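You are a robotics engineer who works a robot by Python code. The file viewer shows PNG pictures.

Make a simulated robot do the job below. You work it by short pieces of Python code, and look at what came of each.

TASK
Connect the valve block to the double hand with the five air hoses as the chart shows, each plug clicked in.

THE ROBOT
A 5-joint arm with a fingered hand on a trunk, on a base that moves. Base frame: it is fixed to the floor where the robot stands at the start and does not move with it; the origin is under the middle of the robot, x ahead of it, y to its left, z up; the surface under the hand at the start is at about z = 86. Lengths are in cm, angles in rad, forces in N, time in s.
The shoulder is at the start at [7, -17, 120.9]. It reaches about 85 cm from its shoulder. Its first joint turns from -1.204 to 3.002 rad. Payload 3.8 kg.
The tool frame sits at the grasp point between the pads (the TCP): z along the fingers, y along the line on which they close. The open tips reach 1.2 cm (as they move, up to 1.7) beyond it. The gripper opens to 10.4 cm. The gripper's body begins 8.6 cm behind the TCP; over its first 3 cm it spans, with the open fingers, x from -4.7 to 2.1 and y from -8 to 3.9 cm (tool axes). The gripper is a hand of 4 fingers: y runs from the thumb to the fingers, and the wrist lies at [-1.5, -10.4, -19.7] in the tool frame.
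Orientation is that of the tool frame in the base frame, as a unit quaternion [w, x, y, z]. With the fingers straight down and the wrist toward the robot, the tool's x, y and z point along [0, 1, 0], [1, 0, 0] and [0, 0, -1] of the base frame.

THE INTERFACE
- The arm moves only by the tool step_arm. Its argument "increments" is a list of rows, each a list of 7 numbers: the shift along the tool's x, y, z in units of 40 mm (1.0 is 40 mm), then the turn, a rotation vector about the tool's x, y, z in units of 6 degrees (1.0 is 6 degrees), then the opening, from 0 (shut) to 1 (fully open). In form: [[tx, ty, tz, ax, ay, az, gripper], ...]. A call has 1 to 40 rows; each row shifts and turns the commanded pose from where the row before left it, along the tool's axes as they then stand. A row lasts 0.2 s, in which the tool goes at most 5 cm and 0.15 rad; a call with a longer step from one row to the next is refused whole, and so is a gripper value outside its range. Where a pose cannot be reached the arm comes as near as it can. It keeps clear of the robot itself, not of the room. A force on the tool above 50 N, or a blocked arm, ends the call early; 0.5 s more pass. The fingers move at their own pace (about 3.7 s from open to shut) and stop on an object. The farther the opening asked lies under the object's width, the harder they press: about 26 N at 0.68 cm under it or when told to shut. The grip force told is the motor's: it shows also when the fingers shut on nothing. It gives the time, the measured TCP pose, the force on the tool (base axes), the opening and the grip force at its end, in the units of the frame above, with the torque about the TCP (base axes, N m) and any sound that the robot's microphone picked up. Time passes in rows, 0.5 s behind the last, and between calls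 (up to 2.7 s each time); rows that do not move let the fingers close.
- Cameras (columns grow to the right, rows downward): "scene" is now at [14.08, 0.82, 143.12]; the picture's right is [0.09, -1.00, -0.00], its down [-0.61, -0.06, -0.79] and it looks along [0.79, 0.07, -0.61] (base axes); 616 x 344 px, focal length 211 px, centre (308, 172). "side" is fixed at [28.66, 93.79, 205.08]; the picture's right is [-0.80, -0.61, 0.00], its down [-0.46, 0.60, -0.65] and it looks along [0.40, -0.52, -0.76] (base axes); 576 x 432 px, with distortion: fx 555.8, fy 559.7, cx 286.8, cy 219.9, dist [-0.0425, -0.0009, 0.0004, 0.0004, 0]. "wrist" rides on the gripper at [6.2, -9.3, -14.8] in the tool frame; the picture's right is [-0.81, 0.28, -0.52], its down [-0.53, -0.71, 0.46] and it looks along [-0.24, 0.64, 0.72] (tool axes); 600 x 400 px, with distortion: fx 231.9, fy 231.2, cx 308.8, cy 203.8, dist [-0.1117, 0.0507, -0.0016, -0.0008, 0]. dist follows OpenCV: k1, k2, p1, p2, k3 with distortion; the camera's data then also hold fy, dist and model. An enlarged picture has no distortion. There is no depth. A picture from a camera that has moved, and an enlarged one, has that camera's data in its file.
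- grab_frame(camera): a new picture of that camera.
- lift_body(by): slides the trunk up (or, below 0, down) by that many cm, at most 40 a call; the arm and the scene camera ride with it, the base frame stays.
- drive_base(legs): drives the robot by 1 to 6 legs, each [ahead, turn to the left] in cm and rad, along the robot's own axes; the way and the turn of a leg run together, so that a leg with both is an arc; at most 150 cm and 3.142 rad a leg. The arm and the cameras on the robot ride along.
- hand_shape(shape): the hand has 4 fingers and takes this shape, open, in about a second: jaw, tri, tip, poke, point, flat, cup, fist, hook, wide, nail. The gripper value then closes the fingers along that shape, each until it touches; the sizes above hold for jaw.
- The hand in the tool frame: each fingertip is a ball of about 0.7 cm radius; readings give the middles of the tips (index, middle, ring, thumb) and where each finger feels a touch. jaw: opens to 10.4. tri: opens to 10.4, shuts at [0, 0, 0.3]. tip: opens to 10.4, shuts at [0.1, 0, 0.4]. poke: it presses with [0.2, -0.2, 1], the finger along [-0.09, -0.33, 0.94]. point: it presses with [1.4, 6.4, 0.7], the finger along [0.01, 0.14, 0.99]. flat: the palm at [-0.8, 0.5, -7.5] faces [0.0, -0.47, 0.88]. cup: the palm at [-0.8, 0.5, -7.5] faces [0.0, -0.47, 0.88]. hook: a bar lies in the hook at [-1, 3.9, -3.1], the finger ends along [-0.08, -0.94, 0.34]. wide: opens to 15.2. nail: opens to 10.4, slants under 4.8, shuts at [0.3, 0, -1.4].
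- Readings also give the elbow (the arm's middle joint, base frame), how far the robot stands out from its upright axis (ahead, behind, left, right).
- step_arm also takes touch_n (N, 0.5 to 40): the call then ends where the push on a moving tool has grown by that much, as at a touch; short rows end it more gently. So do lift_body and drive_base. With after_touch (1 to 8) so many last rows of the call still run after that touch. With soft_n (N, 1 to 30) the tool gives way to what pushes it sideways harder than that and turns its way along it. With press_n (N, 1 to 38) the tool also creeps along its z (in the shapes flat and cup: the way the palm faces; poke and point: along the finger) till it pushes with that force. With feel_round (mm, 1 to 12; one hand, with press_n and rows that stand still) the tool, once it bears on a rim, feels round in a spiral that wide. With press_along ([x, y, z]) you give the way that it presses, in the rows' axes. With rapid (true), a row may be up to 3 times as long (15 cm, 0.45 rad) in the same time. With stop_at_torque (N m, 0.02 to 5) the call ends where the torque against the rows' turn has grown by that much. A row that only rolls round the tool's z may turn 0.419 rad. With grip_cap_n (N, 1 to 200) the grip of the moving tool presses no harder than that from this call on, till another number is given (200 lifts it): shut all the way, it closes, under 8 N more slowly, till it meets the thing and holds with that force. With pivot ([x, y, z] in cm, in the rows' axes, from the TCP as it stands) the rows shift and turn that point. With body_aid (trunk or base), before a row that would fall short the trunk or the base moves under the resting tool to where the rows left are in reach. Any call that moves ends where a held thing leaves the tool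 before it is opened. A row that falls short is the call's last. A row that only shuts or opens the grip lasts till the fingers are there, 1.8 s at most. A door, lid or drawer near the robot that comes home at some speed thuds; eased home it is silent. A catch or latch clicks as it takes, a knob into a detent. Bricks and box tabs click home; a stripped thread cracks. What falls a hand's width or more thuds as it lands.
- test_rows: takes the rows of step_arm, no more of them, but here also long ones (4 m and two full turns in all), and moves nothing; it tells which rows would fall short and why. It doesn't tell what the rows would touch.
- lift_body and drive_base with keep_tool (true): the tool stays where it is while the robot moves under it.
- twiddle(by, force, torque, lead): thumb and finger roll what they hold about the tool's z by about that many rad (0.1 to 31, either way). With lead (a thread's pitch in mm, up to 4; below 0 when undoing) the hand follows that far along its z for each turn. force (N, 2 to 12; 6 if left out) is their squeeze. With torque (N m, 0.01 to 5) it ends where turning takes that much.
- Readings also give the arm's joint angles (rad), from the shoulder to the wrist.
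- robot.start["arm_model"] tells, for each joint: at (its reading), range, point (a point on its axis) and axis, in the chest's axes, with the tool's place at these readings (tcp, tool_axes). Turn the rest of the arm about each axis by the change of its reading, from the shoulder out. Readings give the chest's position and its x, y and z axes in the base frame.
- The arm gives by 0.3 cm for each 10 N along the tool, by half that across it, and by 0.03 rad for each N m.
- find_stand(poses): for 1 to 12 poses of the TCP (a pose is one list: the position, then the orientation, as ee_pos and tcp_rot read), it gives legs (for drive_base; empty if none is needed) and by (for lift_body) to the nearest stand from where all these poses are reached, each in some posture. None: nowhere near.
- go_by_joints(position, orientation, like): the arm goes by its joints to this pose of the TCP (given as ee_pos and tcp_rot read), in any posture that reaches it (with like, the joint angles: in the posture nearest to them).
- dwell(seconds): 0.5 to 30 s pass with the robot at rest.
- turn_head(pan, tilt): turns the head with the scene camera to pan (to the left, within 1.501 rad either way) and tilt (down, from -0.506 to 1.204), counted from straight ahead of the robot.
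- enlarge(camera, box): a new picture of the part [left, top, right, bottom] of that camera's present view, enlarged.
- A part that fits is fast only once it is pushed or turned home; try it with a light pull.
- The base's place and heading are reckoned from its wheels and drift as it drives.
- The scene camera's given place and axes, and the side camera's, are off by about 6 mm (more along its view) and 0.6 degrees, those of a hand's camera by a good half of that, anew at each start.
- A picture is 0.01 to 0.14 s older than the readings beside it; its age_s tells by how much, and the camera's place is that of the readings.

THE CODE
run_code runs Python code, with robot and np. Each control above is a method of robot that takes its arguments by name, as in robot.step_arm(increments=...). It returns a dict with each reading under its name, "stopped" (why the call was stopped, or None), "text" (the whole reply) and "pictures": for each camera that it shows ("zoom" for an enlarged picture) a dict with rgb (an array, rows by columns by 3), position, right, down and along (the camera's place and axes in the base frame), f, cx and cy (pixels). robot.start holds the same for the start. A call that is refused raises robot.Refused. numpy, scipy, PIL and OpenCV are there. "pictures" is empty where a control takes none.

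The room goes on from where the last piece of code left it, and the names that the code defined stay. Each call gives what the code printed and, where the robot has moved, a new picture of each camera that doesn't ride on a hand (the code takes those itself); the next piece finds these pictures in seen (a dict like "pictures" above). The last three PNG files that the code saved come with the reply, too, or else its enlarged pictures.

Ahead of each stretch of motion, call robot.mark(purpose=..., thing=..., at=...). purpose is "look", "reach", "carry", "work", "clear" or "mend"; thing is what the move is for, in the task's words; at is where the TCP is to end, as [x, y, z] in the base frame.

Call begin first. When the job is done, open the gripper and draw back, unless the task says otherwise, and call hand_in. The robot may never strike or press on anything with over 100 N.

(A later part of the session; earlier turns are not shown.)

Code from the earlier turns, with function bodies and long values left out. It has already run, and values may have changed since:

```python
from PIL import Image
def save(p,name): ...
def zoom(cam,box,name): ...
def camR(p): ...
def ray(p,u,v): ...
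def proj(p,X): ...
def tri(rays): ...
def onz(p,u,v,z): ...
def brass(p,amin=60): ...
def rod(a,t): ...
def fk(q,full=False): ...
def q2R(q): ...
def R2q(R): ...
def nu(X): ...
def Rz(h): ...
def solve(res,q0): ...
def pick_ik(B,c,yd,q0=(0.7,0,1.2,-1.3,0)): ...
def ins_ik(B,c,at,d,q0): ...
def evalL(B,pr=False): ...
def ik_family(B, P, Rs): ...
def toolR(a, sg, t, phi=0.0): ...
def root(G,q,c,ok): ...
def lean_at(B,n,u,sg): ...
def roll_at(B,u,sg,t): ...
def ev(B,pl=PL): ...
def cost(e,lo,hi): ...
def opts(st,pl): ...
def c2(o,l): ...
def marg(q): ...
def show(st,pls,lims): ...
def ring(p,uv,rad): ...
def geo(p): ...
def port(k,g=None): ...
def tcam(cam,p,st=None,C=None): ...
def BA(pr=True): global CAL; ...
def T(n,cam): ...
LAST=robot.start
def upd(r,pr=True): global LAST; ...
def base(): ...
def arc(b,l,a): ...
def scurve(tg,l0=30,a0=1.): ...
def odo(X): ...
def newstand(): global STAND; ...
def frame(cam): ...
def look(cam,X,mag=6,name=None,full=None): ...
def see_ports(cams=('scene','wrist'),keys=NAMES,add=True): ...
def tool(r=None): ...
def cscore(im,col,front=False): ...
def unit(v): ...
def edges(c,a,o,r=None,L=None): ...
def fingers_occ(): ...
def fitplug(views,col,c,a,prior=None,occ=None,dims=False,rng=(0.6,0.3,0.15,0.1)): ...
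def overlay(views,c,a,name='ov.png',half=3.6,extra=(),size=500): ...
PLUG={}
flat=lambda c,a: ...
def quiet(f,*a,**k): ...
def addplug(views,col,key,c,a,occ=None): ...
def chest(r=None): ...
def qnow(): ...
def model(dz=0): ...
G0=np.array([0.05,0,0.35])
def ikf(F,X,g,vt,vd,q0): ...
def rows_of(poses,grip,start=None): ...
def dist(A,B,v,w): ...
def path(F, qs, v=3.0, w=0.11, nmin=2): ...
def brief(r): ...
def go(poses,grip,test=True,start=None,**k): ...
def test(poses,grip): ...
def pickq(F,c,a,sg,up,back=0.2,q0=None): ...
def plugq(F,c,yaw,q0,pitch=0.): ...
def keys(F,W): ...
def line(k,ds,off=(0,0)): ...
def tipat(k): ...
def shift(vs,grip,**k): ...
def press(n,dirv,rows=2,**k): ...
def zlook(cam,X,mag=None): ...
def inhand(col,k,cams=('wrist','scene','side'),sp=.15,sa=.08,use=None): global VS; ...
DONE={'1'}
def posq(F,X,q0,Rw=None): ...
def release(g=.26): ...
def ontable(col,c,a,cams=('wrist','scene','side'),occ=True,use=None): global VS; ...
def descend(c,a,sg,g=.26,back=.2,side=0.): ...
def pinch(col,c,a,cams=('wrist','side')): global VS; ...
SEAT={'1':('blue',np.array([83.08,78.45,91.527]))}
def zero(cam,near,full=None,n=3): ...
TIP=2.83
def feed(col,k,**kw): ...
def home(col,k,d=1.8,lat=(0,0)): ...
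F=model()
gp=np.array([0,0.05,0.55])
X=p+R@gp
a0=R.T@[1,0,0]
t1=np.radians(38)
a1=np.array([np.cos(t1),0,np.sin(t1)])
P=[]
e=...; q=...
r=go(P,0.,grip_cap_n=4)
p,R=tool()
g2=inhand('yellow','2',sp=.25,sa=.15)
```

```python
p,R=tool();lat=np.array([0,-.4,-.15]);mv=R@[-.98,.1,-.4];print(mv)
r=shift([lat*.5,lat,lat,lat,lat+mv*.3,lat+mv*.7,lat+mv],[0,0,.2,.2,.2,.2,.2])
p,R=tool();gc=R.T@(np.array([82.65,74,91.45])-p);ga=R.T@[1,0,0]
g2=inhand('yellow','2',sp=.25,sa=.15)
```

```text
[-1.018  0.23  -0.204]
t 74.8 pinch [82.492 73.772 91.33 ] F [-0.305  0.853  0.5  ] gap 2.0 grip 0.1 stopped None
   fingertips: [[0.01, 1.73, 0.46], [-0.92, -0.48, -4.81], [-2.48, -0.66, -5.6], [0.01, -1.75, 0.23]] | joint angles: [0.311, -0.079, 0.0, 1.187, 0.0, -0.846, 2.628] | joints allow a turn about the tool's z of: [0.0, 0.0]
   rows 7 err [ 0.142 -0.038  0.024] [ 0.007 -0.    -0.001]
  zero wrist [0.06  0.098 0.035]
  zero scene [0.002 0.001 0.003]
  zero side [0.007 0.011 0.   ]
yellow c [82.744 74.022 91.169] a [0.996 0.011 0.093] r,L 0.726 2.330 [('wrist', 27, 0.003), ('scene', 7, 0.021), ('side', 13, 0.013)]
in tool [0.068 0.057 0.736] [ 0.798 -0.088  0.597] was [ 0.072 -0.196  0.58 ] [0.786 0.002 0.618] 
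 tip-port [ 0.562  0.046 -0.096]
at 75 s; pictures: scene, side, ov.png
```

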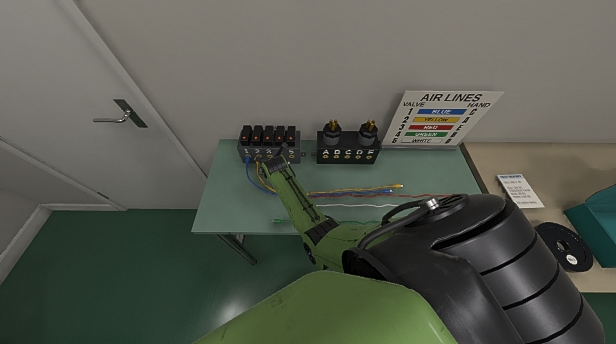

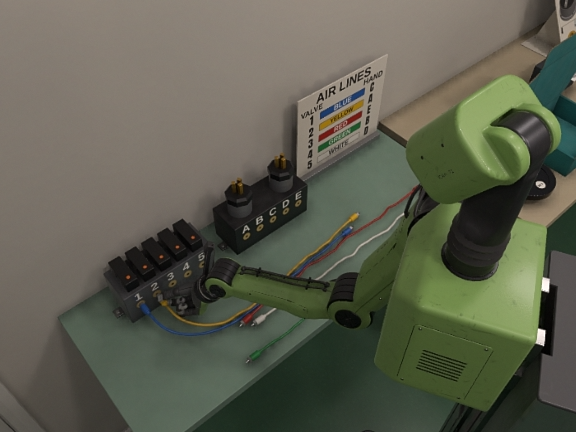

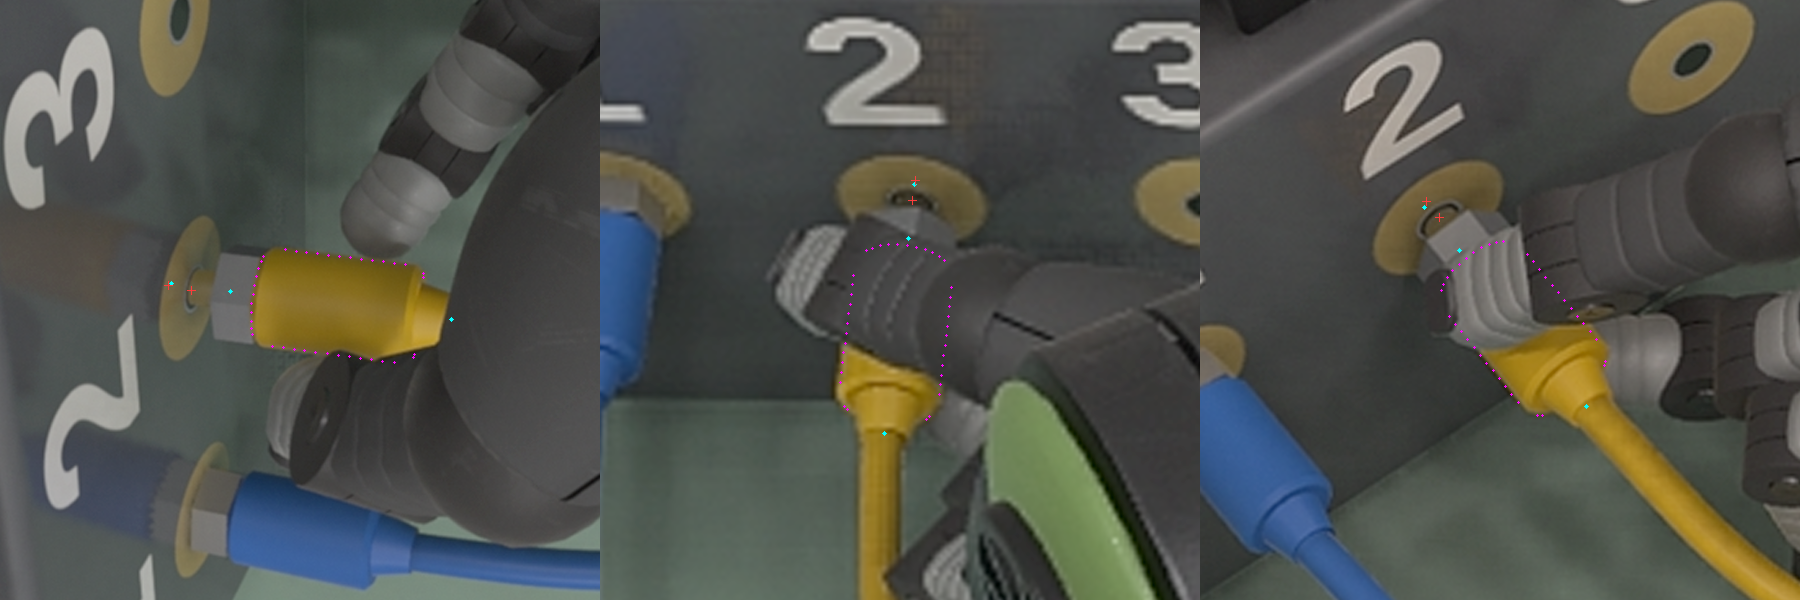

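```python
r=shift([[0,.13,.05]]*3,[.2,0,0],grip_cap_n=200)
p,R=tool();gc=R.T@(np.array([82.7,74,91.4])-p);ga=R.T@[1,0,0]
robot.mark(purpose='work',thing='push yellow air hose plug into valve port 2',at=odo(port('2')-[2,0,0]))
ok=home('yellow','2',1.45,(.1,.12));g2=inhand('yellow','2',sp=.25)
```

```text
t 76.5 pinch [82.51  73.951 91.387] F [ 1.644 -0.433  0.5  ] gap 0.78 grip 25.9 stopped None
   mean force: [0.21, 0.73, -0.11] | fingertips: [[0.07, 1.11, 0.38], [-0.96, -0.44, -5.51], [-2.53, -0.75, -6.35], [0.04, -1.15, 0.32]] | touch: [[0.12, 0.85, 0.31], -, -, [0.07, -0.6, 0.24]] | joint angles: [0.314, -0.08, 0.0, 1.183, 0.0, -0.85, 2.628] | joints allow a turn about the tool's z of: [0.0, 0.0]
   rows 3 err [0.019 0.049 0.01 ] [-0.005  0.004  0.002]
t 79.3 pinch [82.714 73.999 91.314] F [-15.876  -1.09   -0.4  ] gap 0.78 grip 26.1 stopped None
   fingertips: [[0.18, 1.29, 0.38], [-0.93, -0.34, -5.84], [-2.48, -0.42, -6.66], [-0.22, -0.95, 0.14]] | touch: [[-0.04, 0.86, 0.28], -, -, [-0.17, -0.55, 0.18]] | joint angles: [0.339, -0.075, 0.0, 1.148, 0.0, -0.852, 2.63] | joints allow a turn about the tool's z of: [0.0, 0.0]
   rows 12 err [-1.236 -0.052 -0.19 ] [-0.007  0.006  0.   ]
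no snap [ 0.734  0.041 -0.219]
  zero wrist [-0.008  0.19   0.029]
  zero scene [ 0.005 -0.003  0.005]
  zero side [0.009 0.01  0.002]
yellow c [82.742 73.915 91.139] a [0.987 0.028 0.158] r,L 0.726 2.330 [('wrist', 27, 0.004), ('scene', 5, 0.021), ('side', 17, 0.024)]
in tool [0.08  0.194 0.36 ] [ 0.8   -0.164  0.577] was [ 0.175 -0.03   0.499] [ 0.788 -0.001  0.615] 
 tip-port [ 0.535 -0.014  0.06 ]
at 79 s; pictures: scene, side, ov.png
```

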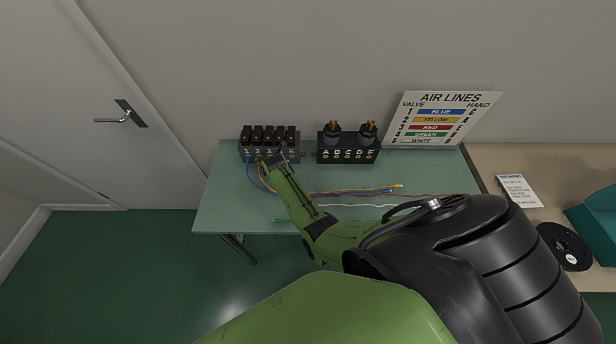

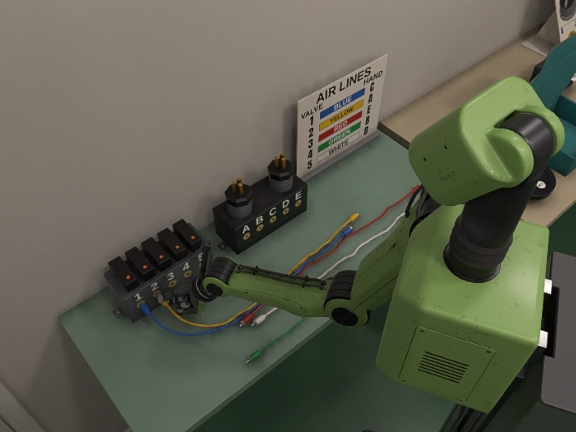

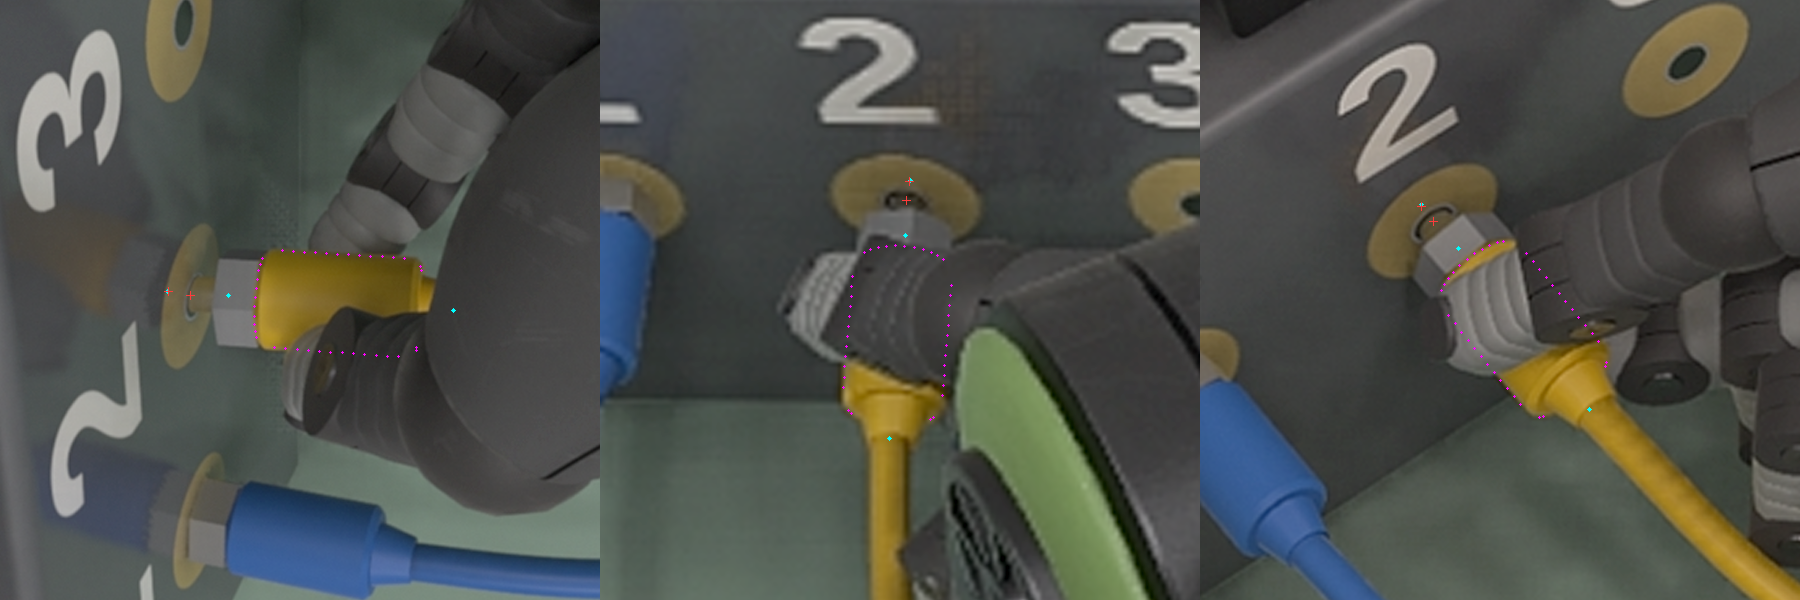

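```python
r=shift([[-.05*i,.03*i,.13*i] for i in range(1,5)]+[[-.2+.1*i,.12,.52] for i in range(1,6)],0.,touch_n=12)
gc,ga=g2;g2=inhand('yellow','2',sp=.2,sa=.15)
```

```text
t 81.3 pinch [83.088 74.199 91.704] F [-17.544  -0.56   -4.1  ] gap 0.78 grip 26.1 stopped None
   fingertips: [[0.18, 1.29, 0.38], [-0.93, -0.34, -5.84], [-2.48, -0.42, -6.66], [0.05, -1.01, 0.23]] | touch: [[0.08, 0.92, 0.31], -, -, [0.11, -0.56, 0.21]] | joint angles: [0.351, -0.075, 0.0, 1.145, 0.0, -0.86, 2.632] | joints allow a turn about the tool's z of: [0.0, 0.0] | heard: snap
   rows 9 err [ 0.074  0.082 -0.13 ] [-0.001  0.001 -0.002]
  zero wrist [0.04  0.194 0.05 ]
  zero scene [ 0.002 -0.003  0.003]
  zero side [0.005 0.    0.002]
yellow c [83.218 74.033 91.501] a [ 0.999 -0.025  0.034] r,L 0.725 2.330 [('wrist', 26, 0.005), ('scene', 6, 0.039), ('side', 9, 0.017)]
in tool [0.201 0.25  0.372] [ 0.81  -0.031  0.585] was [0.08  0.194 0.36 ] [ 0.8   -0.164  0.577] 
 tip-port [ 1.046 -0.046  0.071]
at 81 s; pictures: scene, side, ov.png
```

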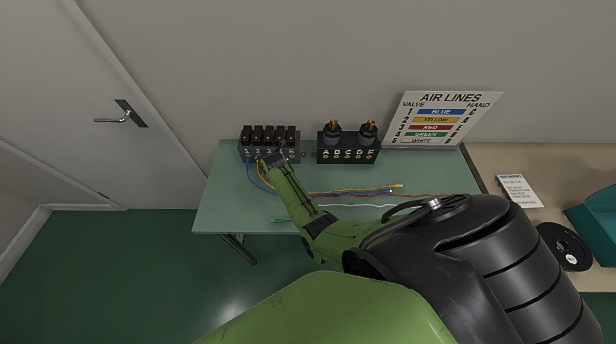

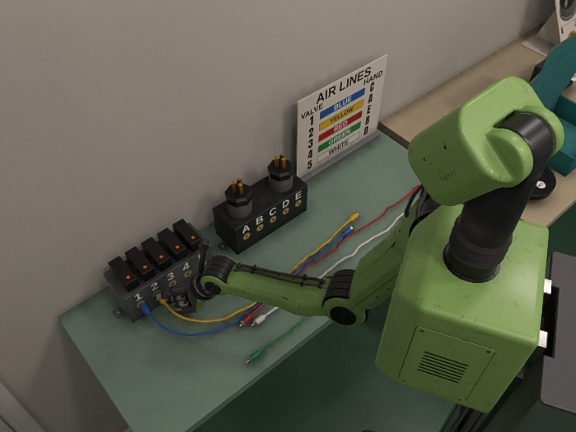

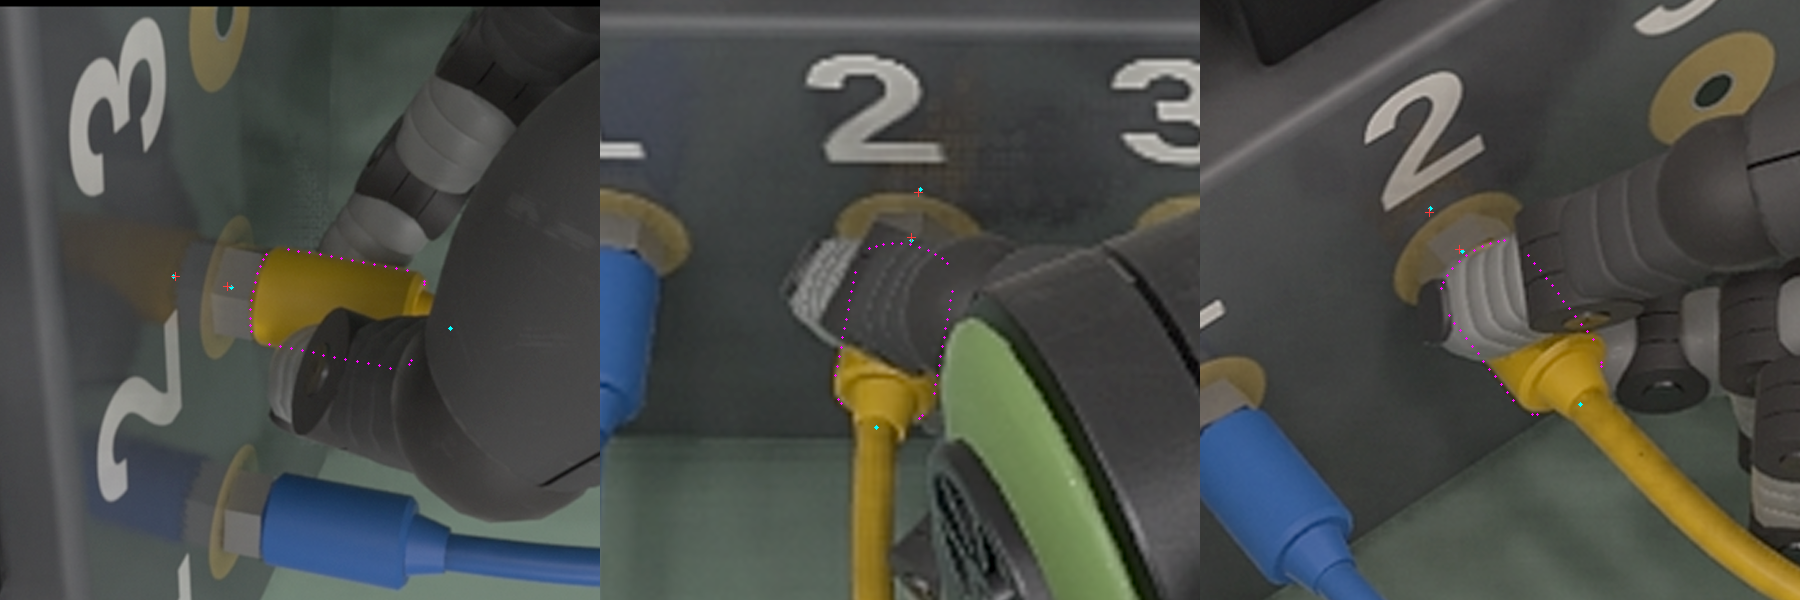

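```python
robot.mark(purpose='work',thing='light pull on yellow plug in valve port 2',at=LAST['ee_pos'])
press(4,[-1,0,0],8);gc,ga=g2;g2=inhand('yellow','2');Image.open('ov.png').save('ov1.png')
c,a=ontable('red',[68.2,60.3,86.7],[-.1,1,0],cams=('side',),occ=False);Image.open('ov.png').save('ov2.png');PLUG['red']=(c,a)
PLUG['white']=ontable('white',*PLUG['white'],cams=('side',),occ=False)
```

```text
t 83.4 pinch [82.831 74.286 91.898] F [ 5.954  0.897 -4.1  ] gap 0.72 grip 25.8 stopped None
   mean force: [1.99, 0.57, -4.61] | fingertips: [[0.18, 1.29, 0.38], [-0.93, -0.34, -5.84], [-2.48, -0.42, -6.66], [0.36, -0.99, 0.27]] | touch: [[0.19, 0.94, 0.37], -, -, [0.34, -0.5, 0.31]] | joint angles: [0.321, -0.082, 0.0, 1.197, 0.0, -0.866, 2.625] | joints allow a turn about the tool's z of: [0.0, 0.0]
  zero wrist [0.08  0.069 0.05 ]
  zero scene [-0.01  -0.006 -0.005]
  zero side [ 0.004 -0.002  0.002]
yellow c [83.13  74.009 91.845] a [ 0.998 -0.052 -0.039] r,L 0.725 2.330 [('wrist', 24, 0.008), ('scene', 5, 0.055), ('side', 9, 0.029)]
in tool [0.432 0.154 0.346] [0.81  0.057 0.584] was [0.201 0.25  0.372] [ 0.81  -0.031  0.585] 
 tip-port [ 0.954 -0.146  0.207]
  zero side [ 0.004 -0.001  0.002]
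red c [67.708 60.166 86.696] a [-0.143  0.99  -0.   ] r,L 0.726 2.330 [('side', 39, 0.022)]
  zero side [ 0.005 -0.     0.001]
white c [65.632 57.788 86.695] a [0.012 1.    0.003] r,L 0.726 2.330 [('side', 39, 0.03)]
at 83 s; pictures: scene, side, ov1.png, ov2.png, ov.png
```

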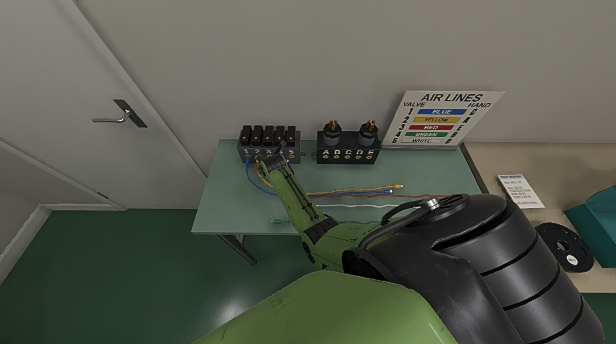

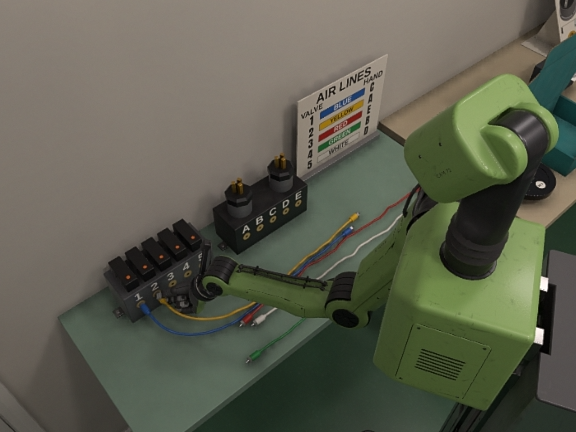

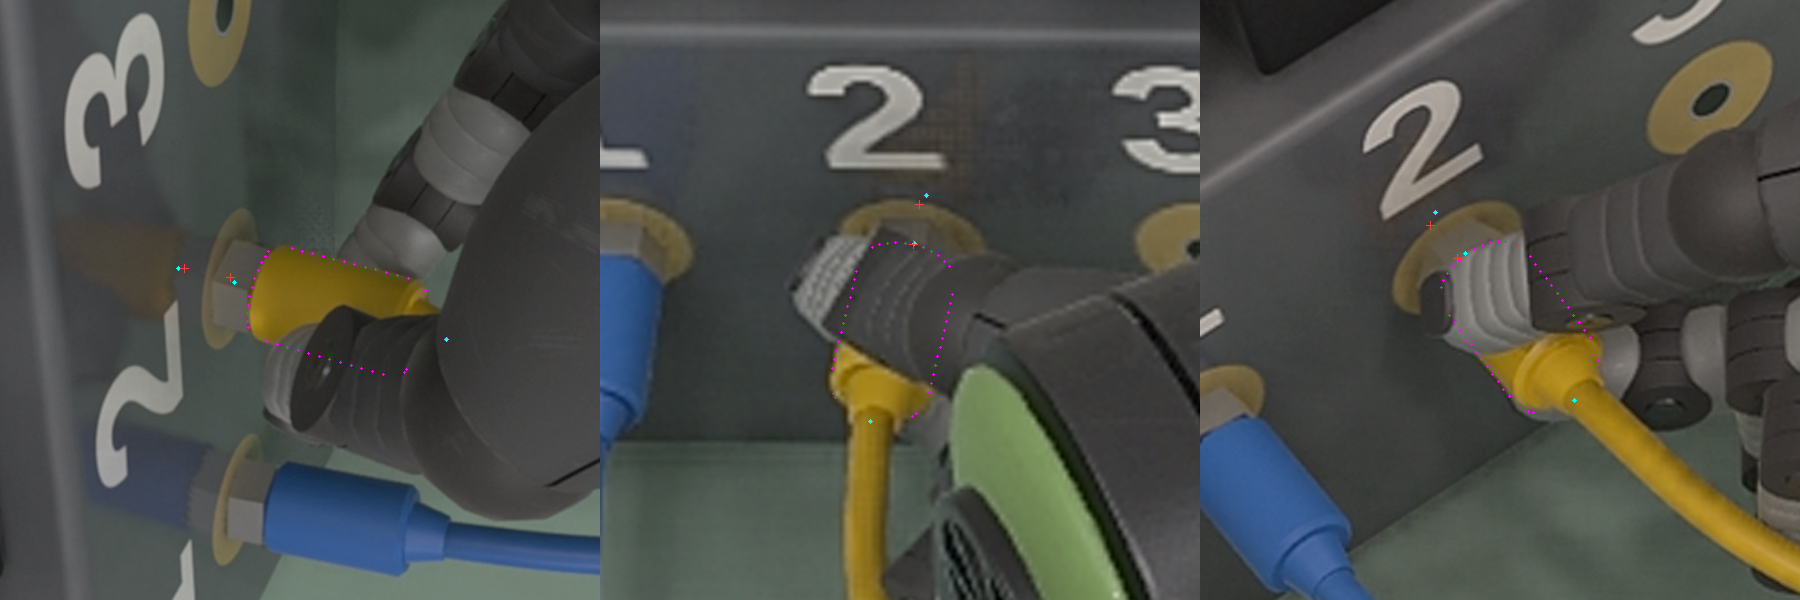

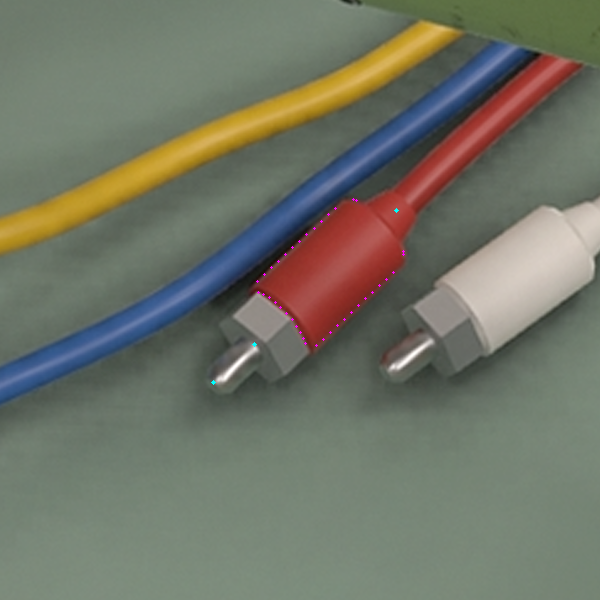

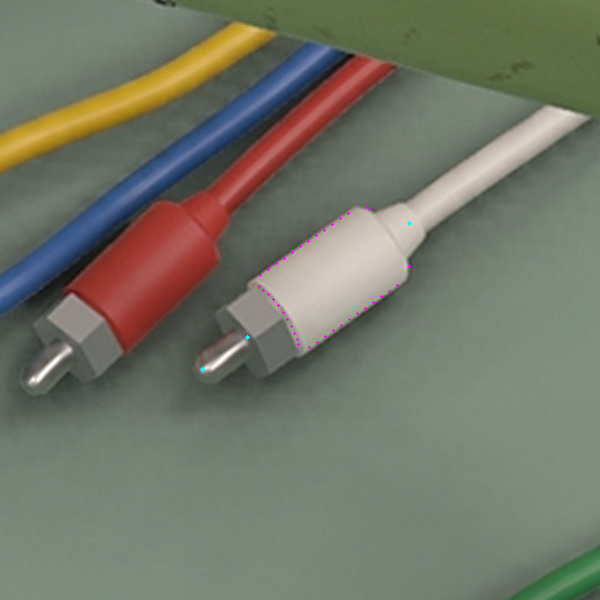

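```python
DONE.add('2');SEAT['2']=('yellow',np.array([83.08,port('2')[1]-.05,91.527]))
def evalS(B,items,pr=True):
    out=[]
    for k,c,a,sg,pk in items:
        a=unit(a);best=None
        for q0 in([(0,.2,1.6,-.9,.8)] if sg>0 else [(-.4,.8,1.6,-1.7,1.1)]):
            q,e,R=pick_ik(B,np.array(c)+[0,0,.5],np.cross([0,0,-1.],sg*a),q0)
        at=R.T@a;t=np.degrees(np.arcsin(at[2]))
        q2,e2,R2=ins_ik(B,port(pk)-[1.3,0,0],at,np.array([1,0,0.]),(.5,0.1,1,-1.,2.5) if sg>0 else (-.3,1.,1.3,-.2,.2))
        ph=np.degrees(np.arcsin(-R2[2,1]));out.append((t,e,ph,e2,marg(q),marg(q2)))
        if pr: print('  ',k[:3],q.round(2),round(e,2),'lean %.0f'%t,'|',q2.round(2),round(e2,2),'roll %.0f'%ph)
    return np.array(out)
IT=[('red',*PLUG['red'],1,'3'),('green',*PLUG['green'],1,'4'),('white',*PLUG['white'],1,'5')]
print(base(),chest()[0])
for B in [(20.2,52.5,.507,142.9),(20.2,52.5,.75,142.9),(20.2,52.5,.75,148),(16,42,.6,142.9),(14,40,.8,142.9),(14,36,.8,142.9),(14,36,.95,142.9),(17,36,.8,142.9),(17,38,.6,142.9),(14,33,.8,138),(12,40,.95,142.9),(12,42,1.05,142.9)]:
    print(B);evalS(B,IT)
```

```text
[20.113 52.506  0.508] [ 20.445  52.101 142.77 ]
(20.2, 52.5, 0.507, 142.9)
   red [-0.15  0.05  1.72 -0.89  0.47] 0.0 lean 14 | [ 0.55  0.01  1.01 -1.34  2.23] 0.0 roll 43
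   gre [-0.37 -0.14  1.8  -0.64  0.58] 0.0 lean 30 | [ 0.32  0.06  1.29 -1.18  2.43] 0.0 roll 50
   whi [-0.27  0.09  1.79 -0.79  0.7 ] 0.0 lean 21 | [ 0.37  0.13  1.28 -1.39  2.28] 0.0 roll 40
(20.2, 52.5, 0.75, 142.9)
   red [-0.32  0.31  1.81 -0.84  0.89] 0.0 lean 15 | [ 0.45  0.22  1.16 -1.51  2.38] 0.0 roll 33
   gre [-0.51  0.13  1.78 -0.33  1.13] 0.0 lean 42 | [ 0.08  0.29  1.49 -1.04  2.93] 0.0 roll 56
   whi [-0.5   0.39  1.78 -0.46  1.3 ] 0.0 lean 34 | [ 0.11  0.35  1.51 -1.32  2.7 ] 0.0 roll 39
(20.2, 52.5, 0.75, 148)
   red [-0.28  0.27  1.59 -0.64  0.87] 0.0 lean 17 | [ 0.44  0.2   0.98 -1.29  2.42] 0.0 roll 35
   gre [-0.44  0.1   1.55 -0.18  1.09] 0.0 lean 42 | [ 0.11  0.26  1.27 -0.84  2.92] 0.0 roll 57
   whi [-0.42  0.32  1.56 -0.32  1.22] 0.0 lean 33 | [ 0.13  0.32  1.31 -1.13  2.69] 0.0 roll 40
(16, 42, 0.6, 142.9)
   red [ 0.05  0.01  1.48 -0.8   0.58] 0.0 lean 21 | [ 0.83 -0.    0.43 -0.91  2.43] 0.0 roll 51
   gre [-0.16 -0.16  1.56 -0.5   0.73] 0.0 lean 39 | [ 0.47  0.03  0.95 -0.79  2.72] 0.0 roll 65
   whi [-0.09  0.03  1.58 -0.68  0.81] 0.0 lean 30 | [ 0.49  0.09  1.02 -1.08  2.51] 0.0 roll 51
(14, 40, 0.8, 142.9)
   red [ 0.02  0.2   1.5  -0.82  0.84] 0.0 lean 20 | [ 0.96  0.17  0.17 -0.86  2.48] 0.04 roll 45
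   gre [-0.18  0.04  1.51 -0.32  1.13] 0.0 lean 48 | [ 0.42  0.21  0.97 -0.72  3.  ] 1.26 roll 68
   whi [-0.15  0.23  1.57 -0.59  1.15] 0.0 lean 34 | [ 0.44  0.26  1.04 -1.09  2.71] 0.0 roll 48
(14, 36, 0.8, 142.9)
   red [ 0.08  0.14  1.41 -0.75  0.84] 0.0 lean 24 | [ 0.94  0.12  0.18 -0.72  2.59] 0.74 roll 52
   gre [-0.11 -0.02  1.4  -0.24  1.11] 0.0 lean 52 | [ 0.51  0.16  0.8  -0.6   3.  ] 2.72 roll 72
   whi [-0.08  0.17  1.48 -0.52  1.14] 0.0 lean 38 | [ 0.46  0.21  0.97 -0.91  2.84] 0.0 roll 58
(14, 36, 0.95, 142.9)
   red [-0.02  0.3   1.49 -0.78  1.06] 0.0 lean 23 | [ 0.89  0.26  0.29 -0.91  2.61] 0.0 roll 44
   gre [0.32 0.09 0.03 1.27 1.71] 0.01 lean 86 | [ 0.53  0.33  0.76 -0.72  3.  ] 17.86 roll 61
   whi [-0.2   0.33  1.29  0.06  1.61] 0.52 lean 61 | [ 0.36  0.37  1.05 -0.92  3.  ] 6.7 roll 55
(17, 36, 0.8, 142.9)
   red [ 0.    0.11  1.49 -0.72  0.86] 0.0 lean 27 | [ 0.69  0.1   0.67 -0.91  2.67] 0.0 roll 55
   gre [-0.17 -0.06  1.43 -0.18  1.09] 0.0 lean 54 | [ 0.41  0.14  0.98 -0.67  3.  ] 3.96 roll 72
   whi [-0.16  0.14  1.52 -0.42  1.17] 0.0 lean 43 | [ 0.32  0.19  1.14 -0.82  2.99] 0.0 roll 67
(17, 38, 0.6, 142.9)
   red [ 0.08 -0.06  1.42 -0.73  0.59] 0.0 lean 26 | [ 0.85 -0.05  0.34 -0.72  2.54] 0.0 roll 58
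   gre [-0.12 -0.23  1.47 -0.41  0.72] 0.0 lean 43 | [ 0.49 -0.03  0.85 -0.6   2.84] 0.0 roll 75
   whi [-0.06 -0.04  1.52 -0.6   0.8 ] 0.0 lean 35 | [ 0.47  0.03  1.   -0.92  2.63] 0.0 roll 60
(14, 33, 0.8, 138)
   red [ 0.12  0.11  1.53 -0.89  0.84] 0.0 lean 26 | [ 0.9   0.1   0.43 -0.9   2.64] 0.0 roll 55
   gre [-0.09 -0.06  1.53 -0.35  1.1 ] 0.0 lean 55 | [ 0.53  0.14  0.95 -0.75  3.  ] 3.95 roll 73
   whi [-0.06  0.14  1.62 -0.65  1.14] 0.0 lean 41 | [ 0.47  0.19  1.11 -0.98  2.9 ] 0.0 roll 63
(12, 40, 0.95, 142.9)
   red [-0.04  0.37  1.51 -0.87  1.03] 0.0 lean 16 | [ 0.98  0.32  0.12 -0.94  2.44] 1.15 roll 37
   gre [0.23 0.16 0.15 1.26 1.78] 0.0 lean 85 | [ 0.52  0.38  0.75 -0.74  3.  ] 17.56 roll 57
   whi [-0.26  0.43  1.5  -0.34  1.53] 0.28 lean 43 | [ 0.32  0.41  1.09 -0.98  3.  ] 0.04 roll 51
(12, 42, 1.05, 142.9)
   red [-0.16  0.5   1.59 -0.93  1.18] 0.0 lean 11 | [ 0.99  0.43  0.08 -1.04  2.37] 1.11 roll 30
   gre [-0.32  0.38  1.64 -0.52  1.52] 2.37 lean 40 | [ 0.3   0.48  1.08 -1.02  2.98] 0.0 roll 45
   whi [-0.32  0.55  1.66 -0.78  1.52] 0.91 lean 23 | [ 0.5   0.51  0.86 -1.38  2.56] 0.0 roll 22
at 83 s; pictures: none, as the robot has not moved
```

```python
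def leave(col,k,via,qh,g,gh=None,lat=(0,0,0),v=2.5,run=True,out=3.):
    p,R=tool();robot.mark(purpose='clear',thing=f'{col} plug in port {k}',at=odo(p-out*R[:,2]))
    shift([np.array(lat)]*2,[0,g]) if np.any(lat) else release(g)
    F=model();p,R=tool();X=p+R@G0
    q1=posq(F,X-out*R[:,2],qnow());q2=posq(F,np.array(via,float),q1*.6+qh*.4)
    return F,[q1,q2]
c,a=PLUG['red'];ah=unit([-.03,1,0]);S=c+a*3.3
F=model();qh=pickq(F,S,ah,1,3.0,0,q0=np.array([-.15,.05,1.7,-.9,.6]))[0]
F,qs=leave('yellow','2',[75,68,95],qh,.26,lat=(.2,-.05,-.35))
qh=pickq(F,S,ah,1,3.0,0,q0=qh)[0];P=path(F,qs+[qh],v=2.5,w=.12)
print(np.array([np.r_[p+R@G0,p+R@[0,4.5,-5],p+R@[-3.5,2,-2.5]] for p,R in P]).round(1)[::2])
robot.mark(purpose='reach',thing='red air hose, valve end plug',at=odo(c))
go(P,[.26]*(len(P)-8)+[.13]*8)
vs=[zlook('wrist',S,2.5),zlook('scene',S),zlook('side',S)];p,R=tool()
overlay(vs,c,a,half=6.5,size=600,extra=[(p+R@f)*[1,1,0]+[0,0,86.3] for f in np.array(LAST['fingertips'])[[0,3]]]);
```

```text
t 85.1 pinch [82.76  74.238 91.668] F [0.149 0.241 0.2  ] gap 2.64 grip 0.1 stopped None
   fingertips: [[0.03, 2.12, 0.46], [-0.82, -0.38, -4.83], [-2.47, -0.71, -5.58], [-0.03, -2.18, 0.29]] | joint angles: [0.326, -0.082, 0.0, 1.18, 0.0, -0.857, 2.627] | joints allow a turn about the tool's z of: [0.0, 0.0]
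   rows 2 err [-0.271  0.002  0.12 ] [ 0.     0.001 -0.002]
[[82.3 73.6 91.9 78.9 68.1 89.3 77.7 72.8 90.1]
 [79.6 70.9 93.2 76.5 65.2 90.7 75.1 69.9 91.3]
 [77.8 69.7 94.2 76.  63.2 92.2 73.7 67.6 92.1]
 [76.6 68.9 94.7 76.1 62.1 93.5 73.2 66.  92.6]
 [75.4 68.2 95.  76.2 61.3 94.7 72.7 64.5 93. ]
 [73.8 67.3 94.9 75.8 60.6 95.6 72.1 62.9 93.2]
 [72.3 66.3 94.4 75.3 60.2 96.1 71.5 61.6 93.2]
 [70.8 65.4 93.6 74.6 60.2 96.3 70.9 60.5 93. ]
 [69.3 64.6 92.3 73.6 60.5 96.1 70.3 59.7 92.4]
 [67.9 63.8 90.7 72.5 61.1 95.2 69.7 59.2 91.5]
 [67.2 63.4 89.7 71.8 61.4 94.6 69.4 59.1 90.9]]
t 89.8 pinch [67.109 63.427 89.639] F [-0.051 -0.218 -0.1  ] gap 1.22 grip 0.1 stopped None
   fingertips: [[0.05, 1.36, 0.36], [-0.86, -0.3, -4.72], [-2.45, -0.7, -5.51], [-0.02, -1.5, 0.27]] | joint angles: [-0.166, -0.016, 0.0, 1.787, 0.0, -0.871, 0.607] | joints allow a turn about the tool's z of: [0.0, 0.0]
   rows 21 err [-0.128 -0.007 -0.056] [ 0.003 -0.001  0.001]
  zero wrist [ 0.005  0.045 -0.004]
  zero scene [-0.003  0.005 -0.002]
  zero side [0.013 0.015 0.001]
at 90 s; pictures: scene, side, ov.png
```

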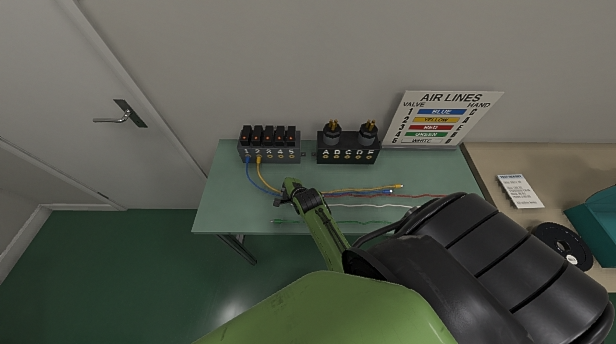

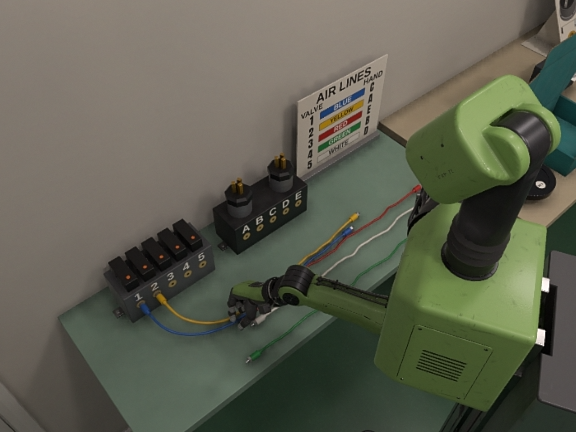

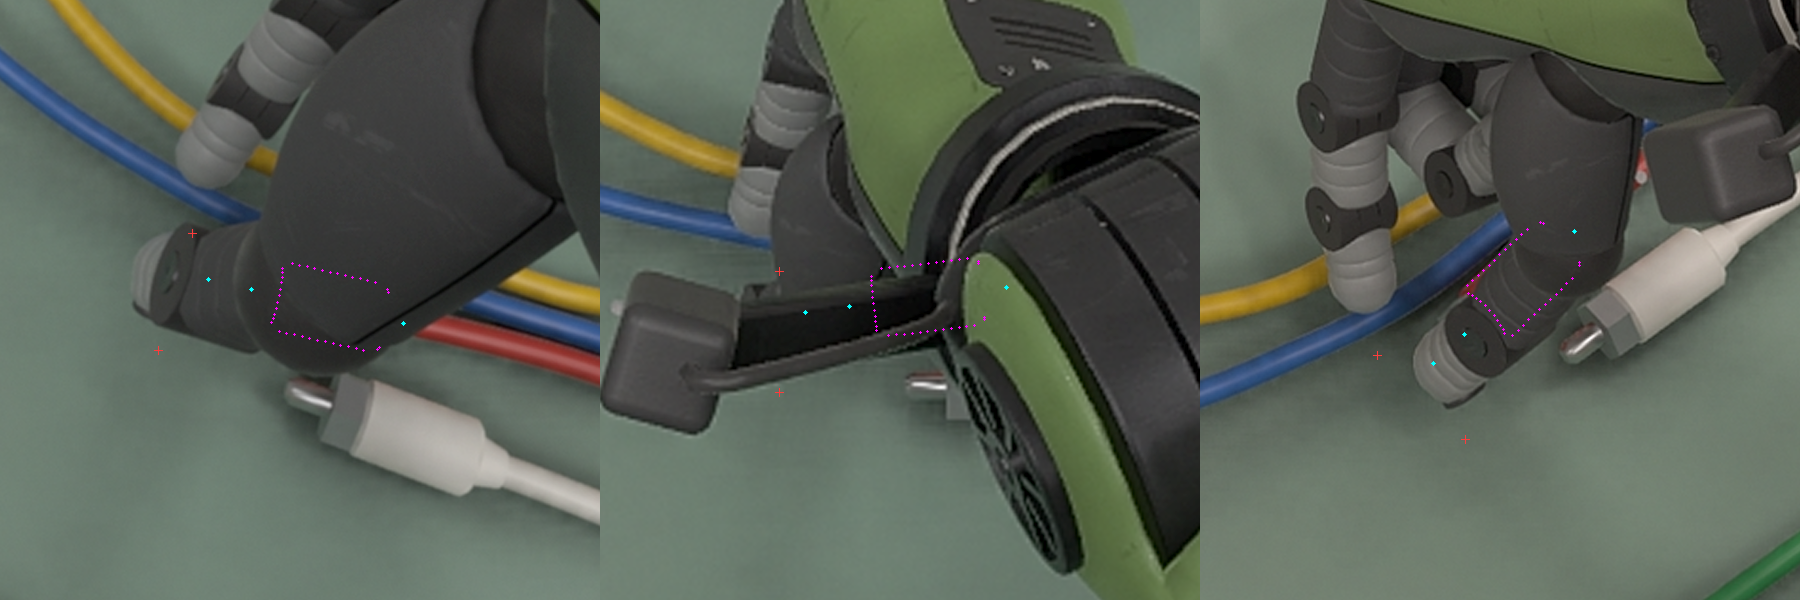

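```python
F=model()
W=[(67.0,63.5,89.1,.13),(66.9,63.55,88.3,.13),(66.85,63.55,87.6,.13),(66.85,63.55,87.2,.13),(66.9,63.5,87.02,.13),(67.15,63.35,87.0,.13),(67.35,63.0,87.0,.175),(67.5,62.5,87.0,.175),(67.65,62.0,87.0,.175),(67.75,61.5,87.0,.175),(67.75,61.2,87.0,.175),(67.72,60.9,87.0,.22),(67.7,60.6,87.0,.27),(67.65,60.3,87.0,.27),(67.65,60.05,87.0,.27)]
P=[F(pickq(F,np.array(w[:3]),ah,1,0,0)[0]) for w in W]
go(P,[w[3] for w in W],touch_n=6)
vs=[zlook('wrist',c,2.5),zlook('scene',c),zlook('side',c)];p,R=tool()
overlay(vs,c,a,half=5.5,size=600,extra=[(p+R@f) for f in np.array(LAST['fingertips'])[[0,3]]]);
```

```text
t 93.5 pinch [67.719 59.923 87.058] F [-0.402  0.83   0.7  ] gap 3.01 grip 0.0 stopped None
   fingertips: [[-0.05, 2.18, 0.37], [-0.86, -0.3, -4.72], [-2.45, -0.7, -5.51], [-0.05, -2.24, 0.26]] | joint angles: [-0.176, 0.056, 0.0, 1.726, 0.0, -0.833, 0.627] | joints allow a turn about the tool's z of: [0.0, 0.0]
   rows 15 err [ 0.069 -0.126  0.058] [-0.002  0.    -0.003]
  zero wrist [ 0.074 -0.052  0.177]
  zero scene [-0.001  0.014 -0.002]
  zero side [0.013 0.015 0.001]
at 94 s; pictures: scene, side, ov.png
```

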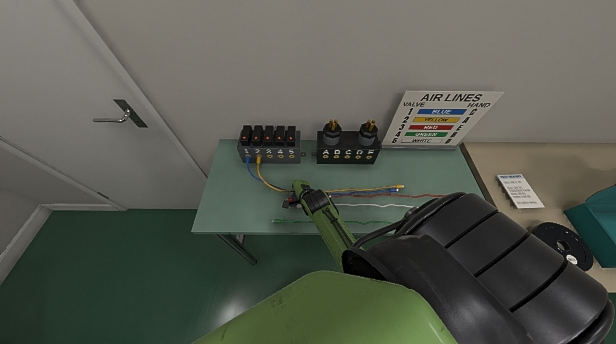

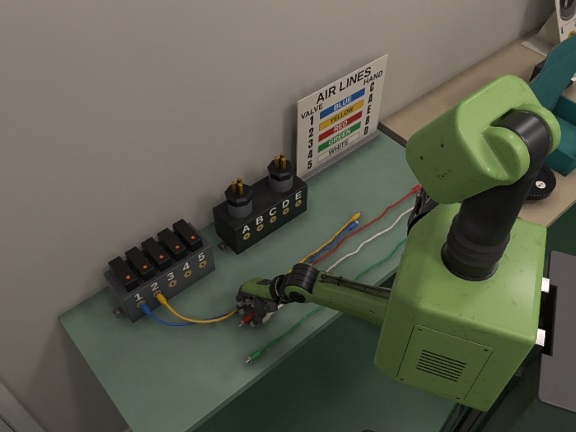

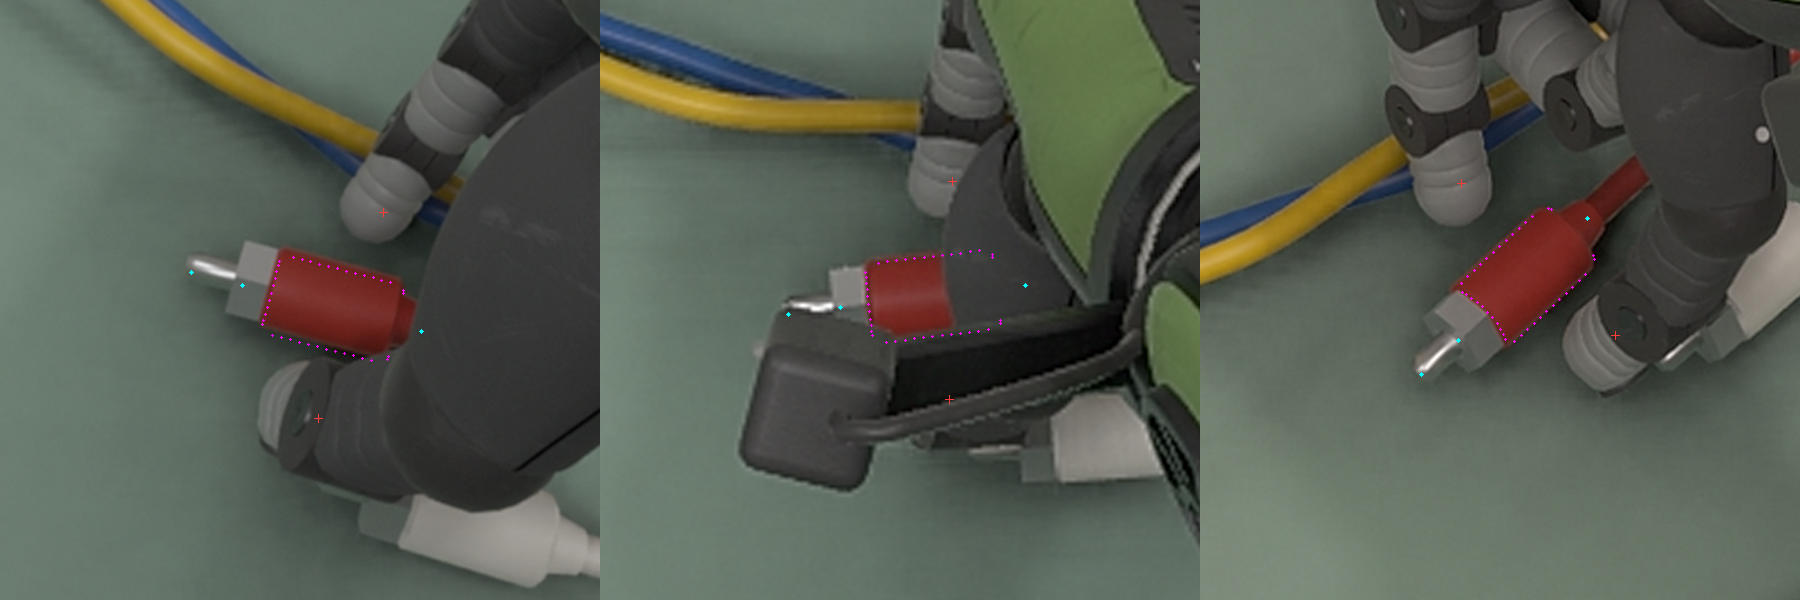

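```python
shift([[.05,0,-.08],[.08,0,-.16]],.27)
gc,ga=pinch('red',c+[.1,0,0],a);Image.open('ov.png').save('ov1.png')
assert .5<LAST['finger_gap']<1.5
F=model();qs=keys(F,[((68.5,61.5,91),88),((74,66.5,93),42),(port('3')-[TIP+1.5,0,0],0)])
P=path(F,qs,v=2.2,w=.11)
robot.mark(purpose='carry',thing='red air hose plug to valve port 3',at=odo(P[-1][0]))
go(P+[P[-1]],0.)
g2=inhand('red','3')
```

```text
t 94.5 pinch [67.622 60.024 86.948] F [-0.412  0.005  1.6  ] gap 2.71 grip 0.1 stopped None
   fingertips: [[0.02, 2.11, 0.44], [-0.86, -0.3, -4.72], [-2.45, -0.7, -5.51], [-0.05, -2.24, 0.26]] | touch: [-, -, -, [-0.55, -2.41, 1.21]] | joint angles: [-0.175, 0.052, 0.0, 1.723, 0.0, -0.831, 0.625] | joints allow a turn about the tool's z of: [0.0, 0.0]
   rows 2 err [-0.176  0.101  0.05 ] [-0.     0.003  0.   ]
t 96.2 pinch [67.642 60.029 86.908] F [-0.32  -0.384  0.7  ] gap 0.98 grip 11.5 stopped None
   mean force: [0.09, -0.13, 1.24] | fingertips: [[0.06, 1.09, 0.4], [-0.83, -0.34, -5.5], [-2.52, -0.53, -6.32], [0.07, -1.33, 0.28]] | touch: [[0.05, 0.61, 0.35], -, -, [0.03, -0.77, 0.37]] | joint angles: [-0.175, 0.052, 0.0, 1.721, 0.0, -0.829, 0.625] | joints allow a turn about the tool's z of: [0.0, 0.0]
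  zero wrist [0.026 0.049 0.053]
  zero side [0.013 0.015 0.001]
red c [67.669 60.225 86.813] a [-0.137  0.991  0.002] r,L 0.725 2.330 [('wrist', 19, 0.006), ('side', 22, 0.017)]
in tool [0.202 0.033 0.506] [ 0.935 -0.11   0.336]
[-0.017  0.042  1.793 -1.3    0.808] roll 15
[ 0.276  0.003  1.525 -1.589  1.64 ] roll 37
[ 0.417 -0.023  1.232 -1.401  2.4  ] roll 48
t 100.8 pinch [80.485 69.487 91.707] F [ 0.458 -0.2    0.4  ] gap 0.93 grip 12.0 stopped None
   fingertips: [[0.06, 1.09, 0.4], [-0.74, -0.17, -5.9], [-2.49, -0.45, -6.58], [-0.17, -1.26, 0.37]] | touch: [[0.0, 0.66, 0.38], -, -, [-0.01, -0.74, 0.4]] | joint angles: [0.421, -0.021, 0.0, 1.232, 0.0, -1.407, 2.4] | joints allow a turn about the tool's z of: [0.0, 0.0]
   rows 21 err [0.006 0.007 0.076] [-0.003  0.001 -0.002]
yellow c [83.166 73.793 91.528] a [0.998 0.058 0.   ] r,L 0.726 2.330 [('wrist', 39, 0.004)]
  zero wrist [-0.046  0.18  -0.001]
  zero scene [-0.007 -0.003 -0.004]
  zero side [ 0.004 -0.004  0.004]
red c [80.56  69.777 91.811] a [ 0.996  0.083 -0.019] r,L 0.724 2.330 [('wrist', 24, 0.004), ('scene', 15, 0.072), ('side', 11, 0.015)]
in tool [ 0.043 -0.278  0.501] [ 0.902 -0.153  0.403] was [0.202 0.033 0.506] [ 0.935 -0.11   0.336] 
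 tip-port [-1.62   0.495  0.231]
at 103 s; pictures: scene, side, ov1.png, ov.png
```

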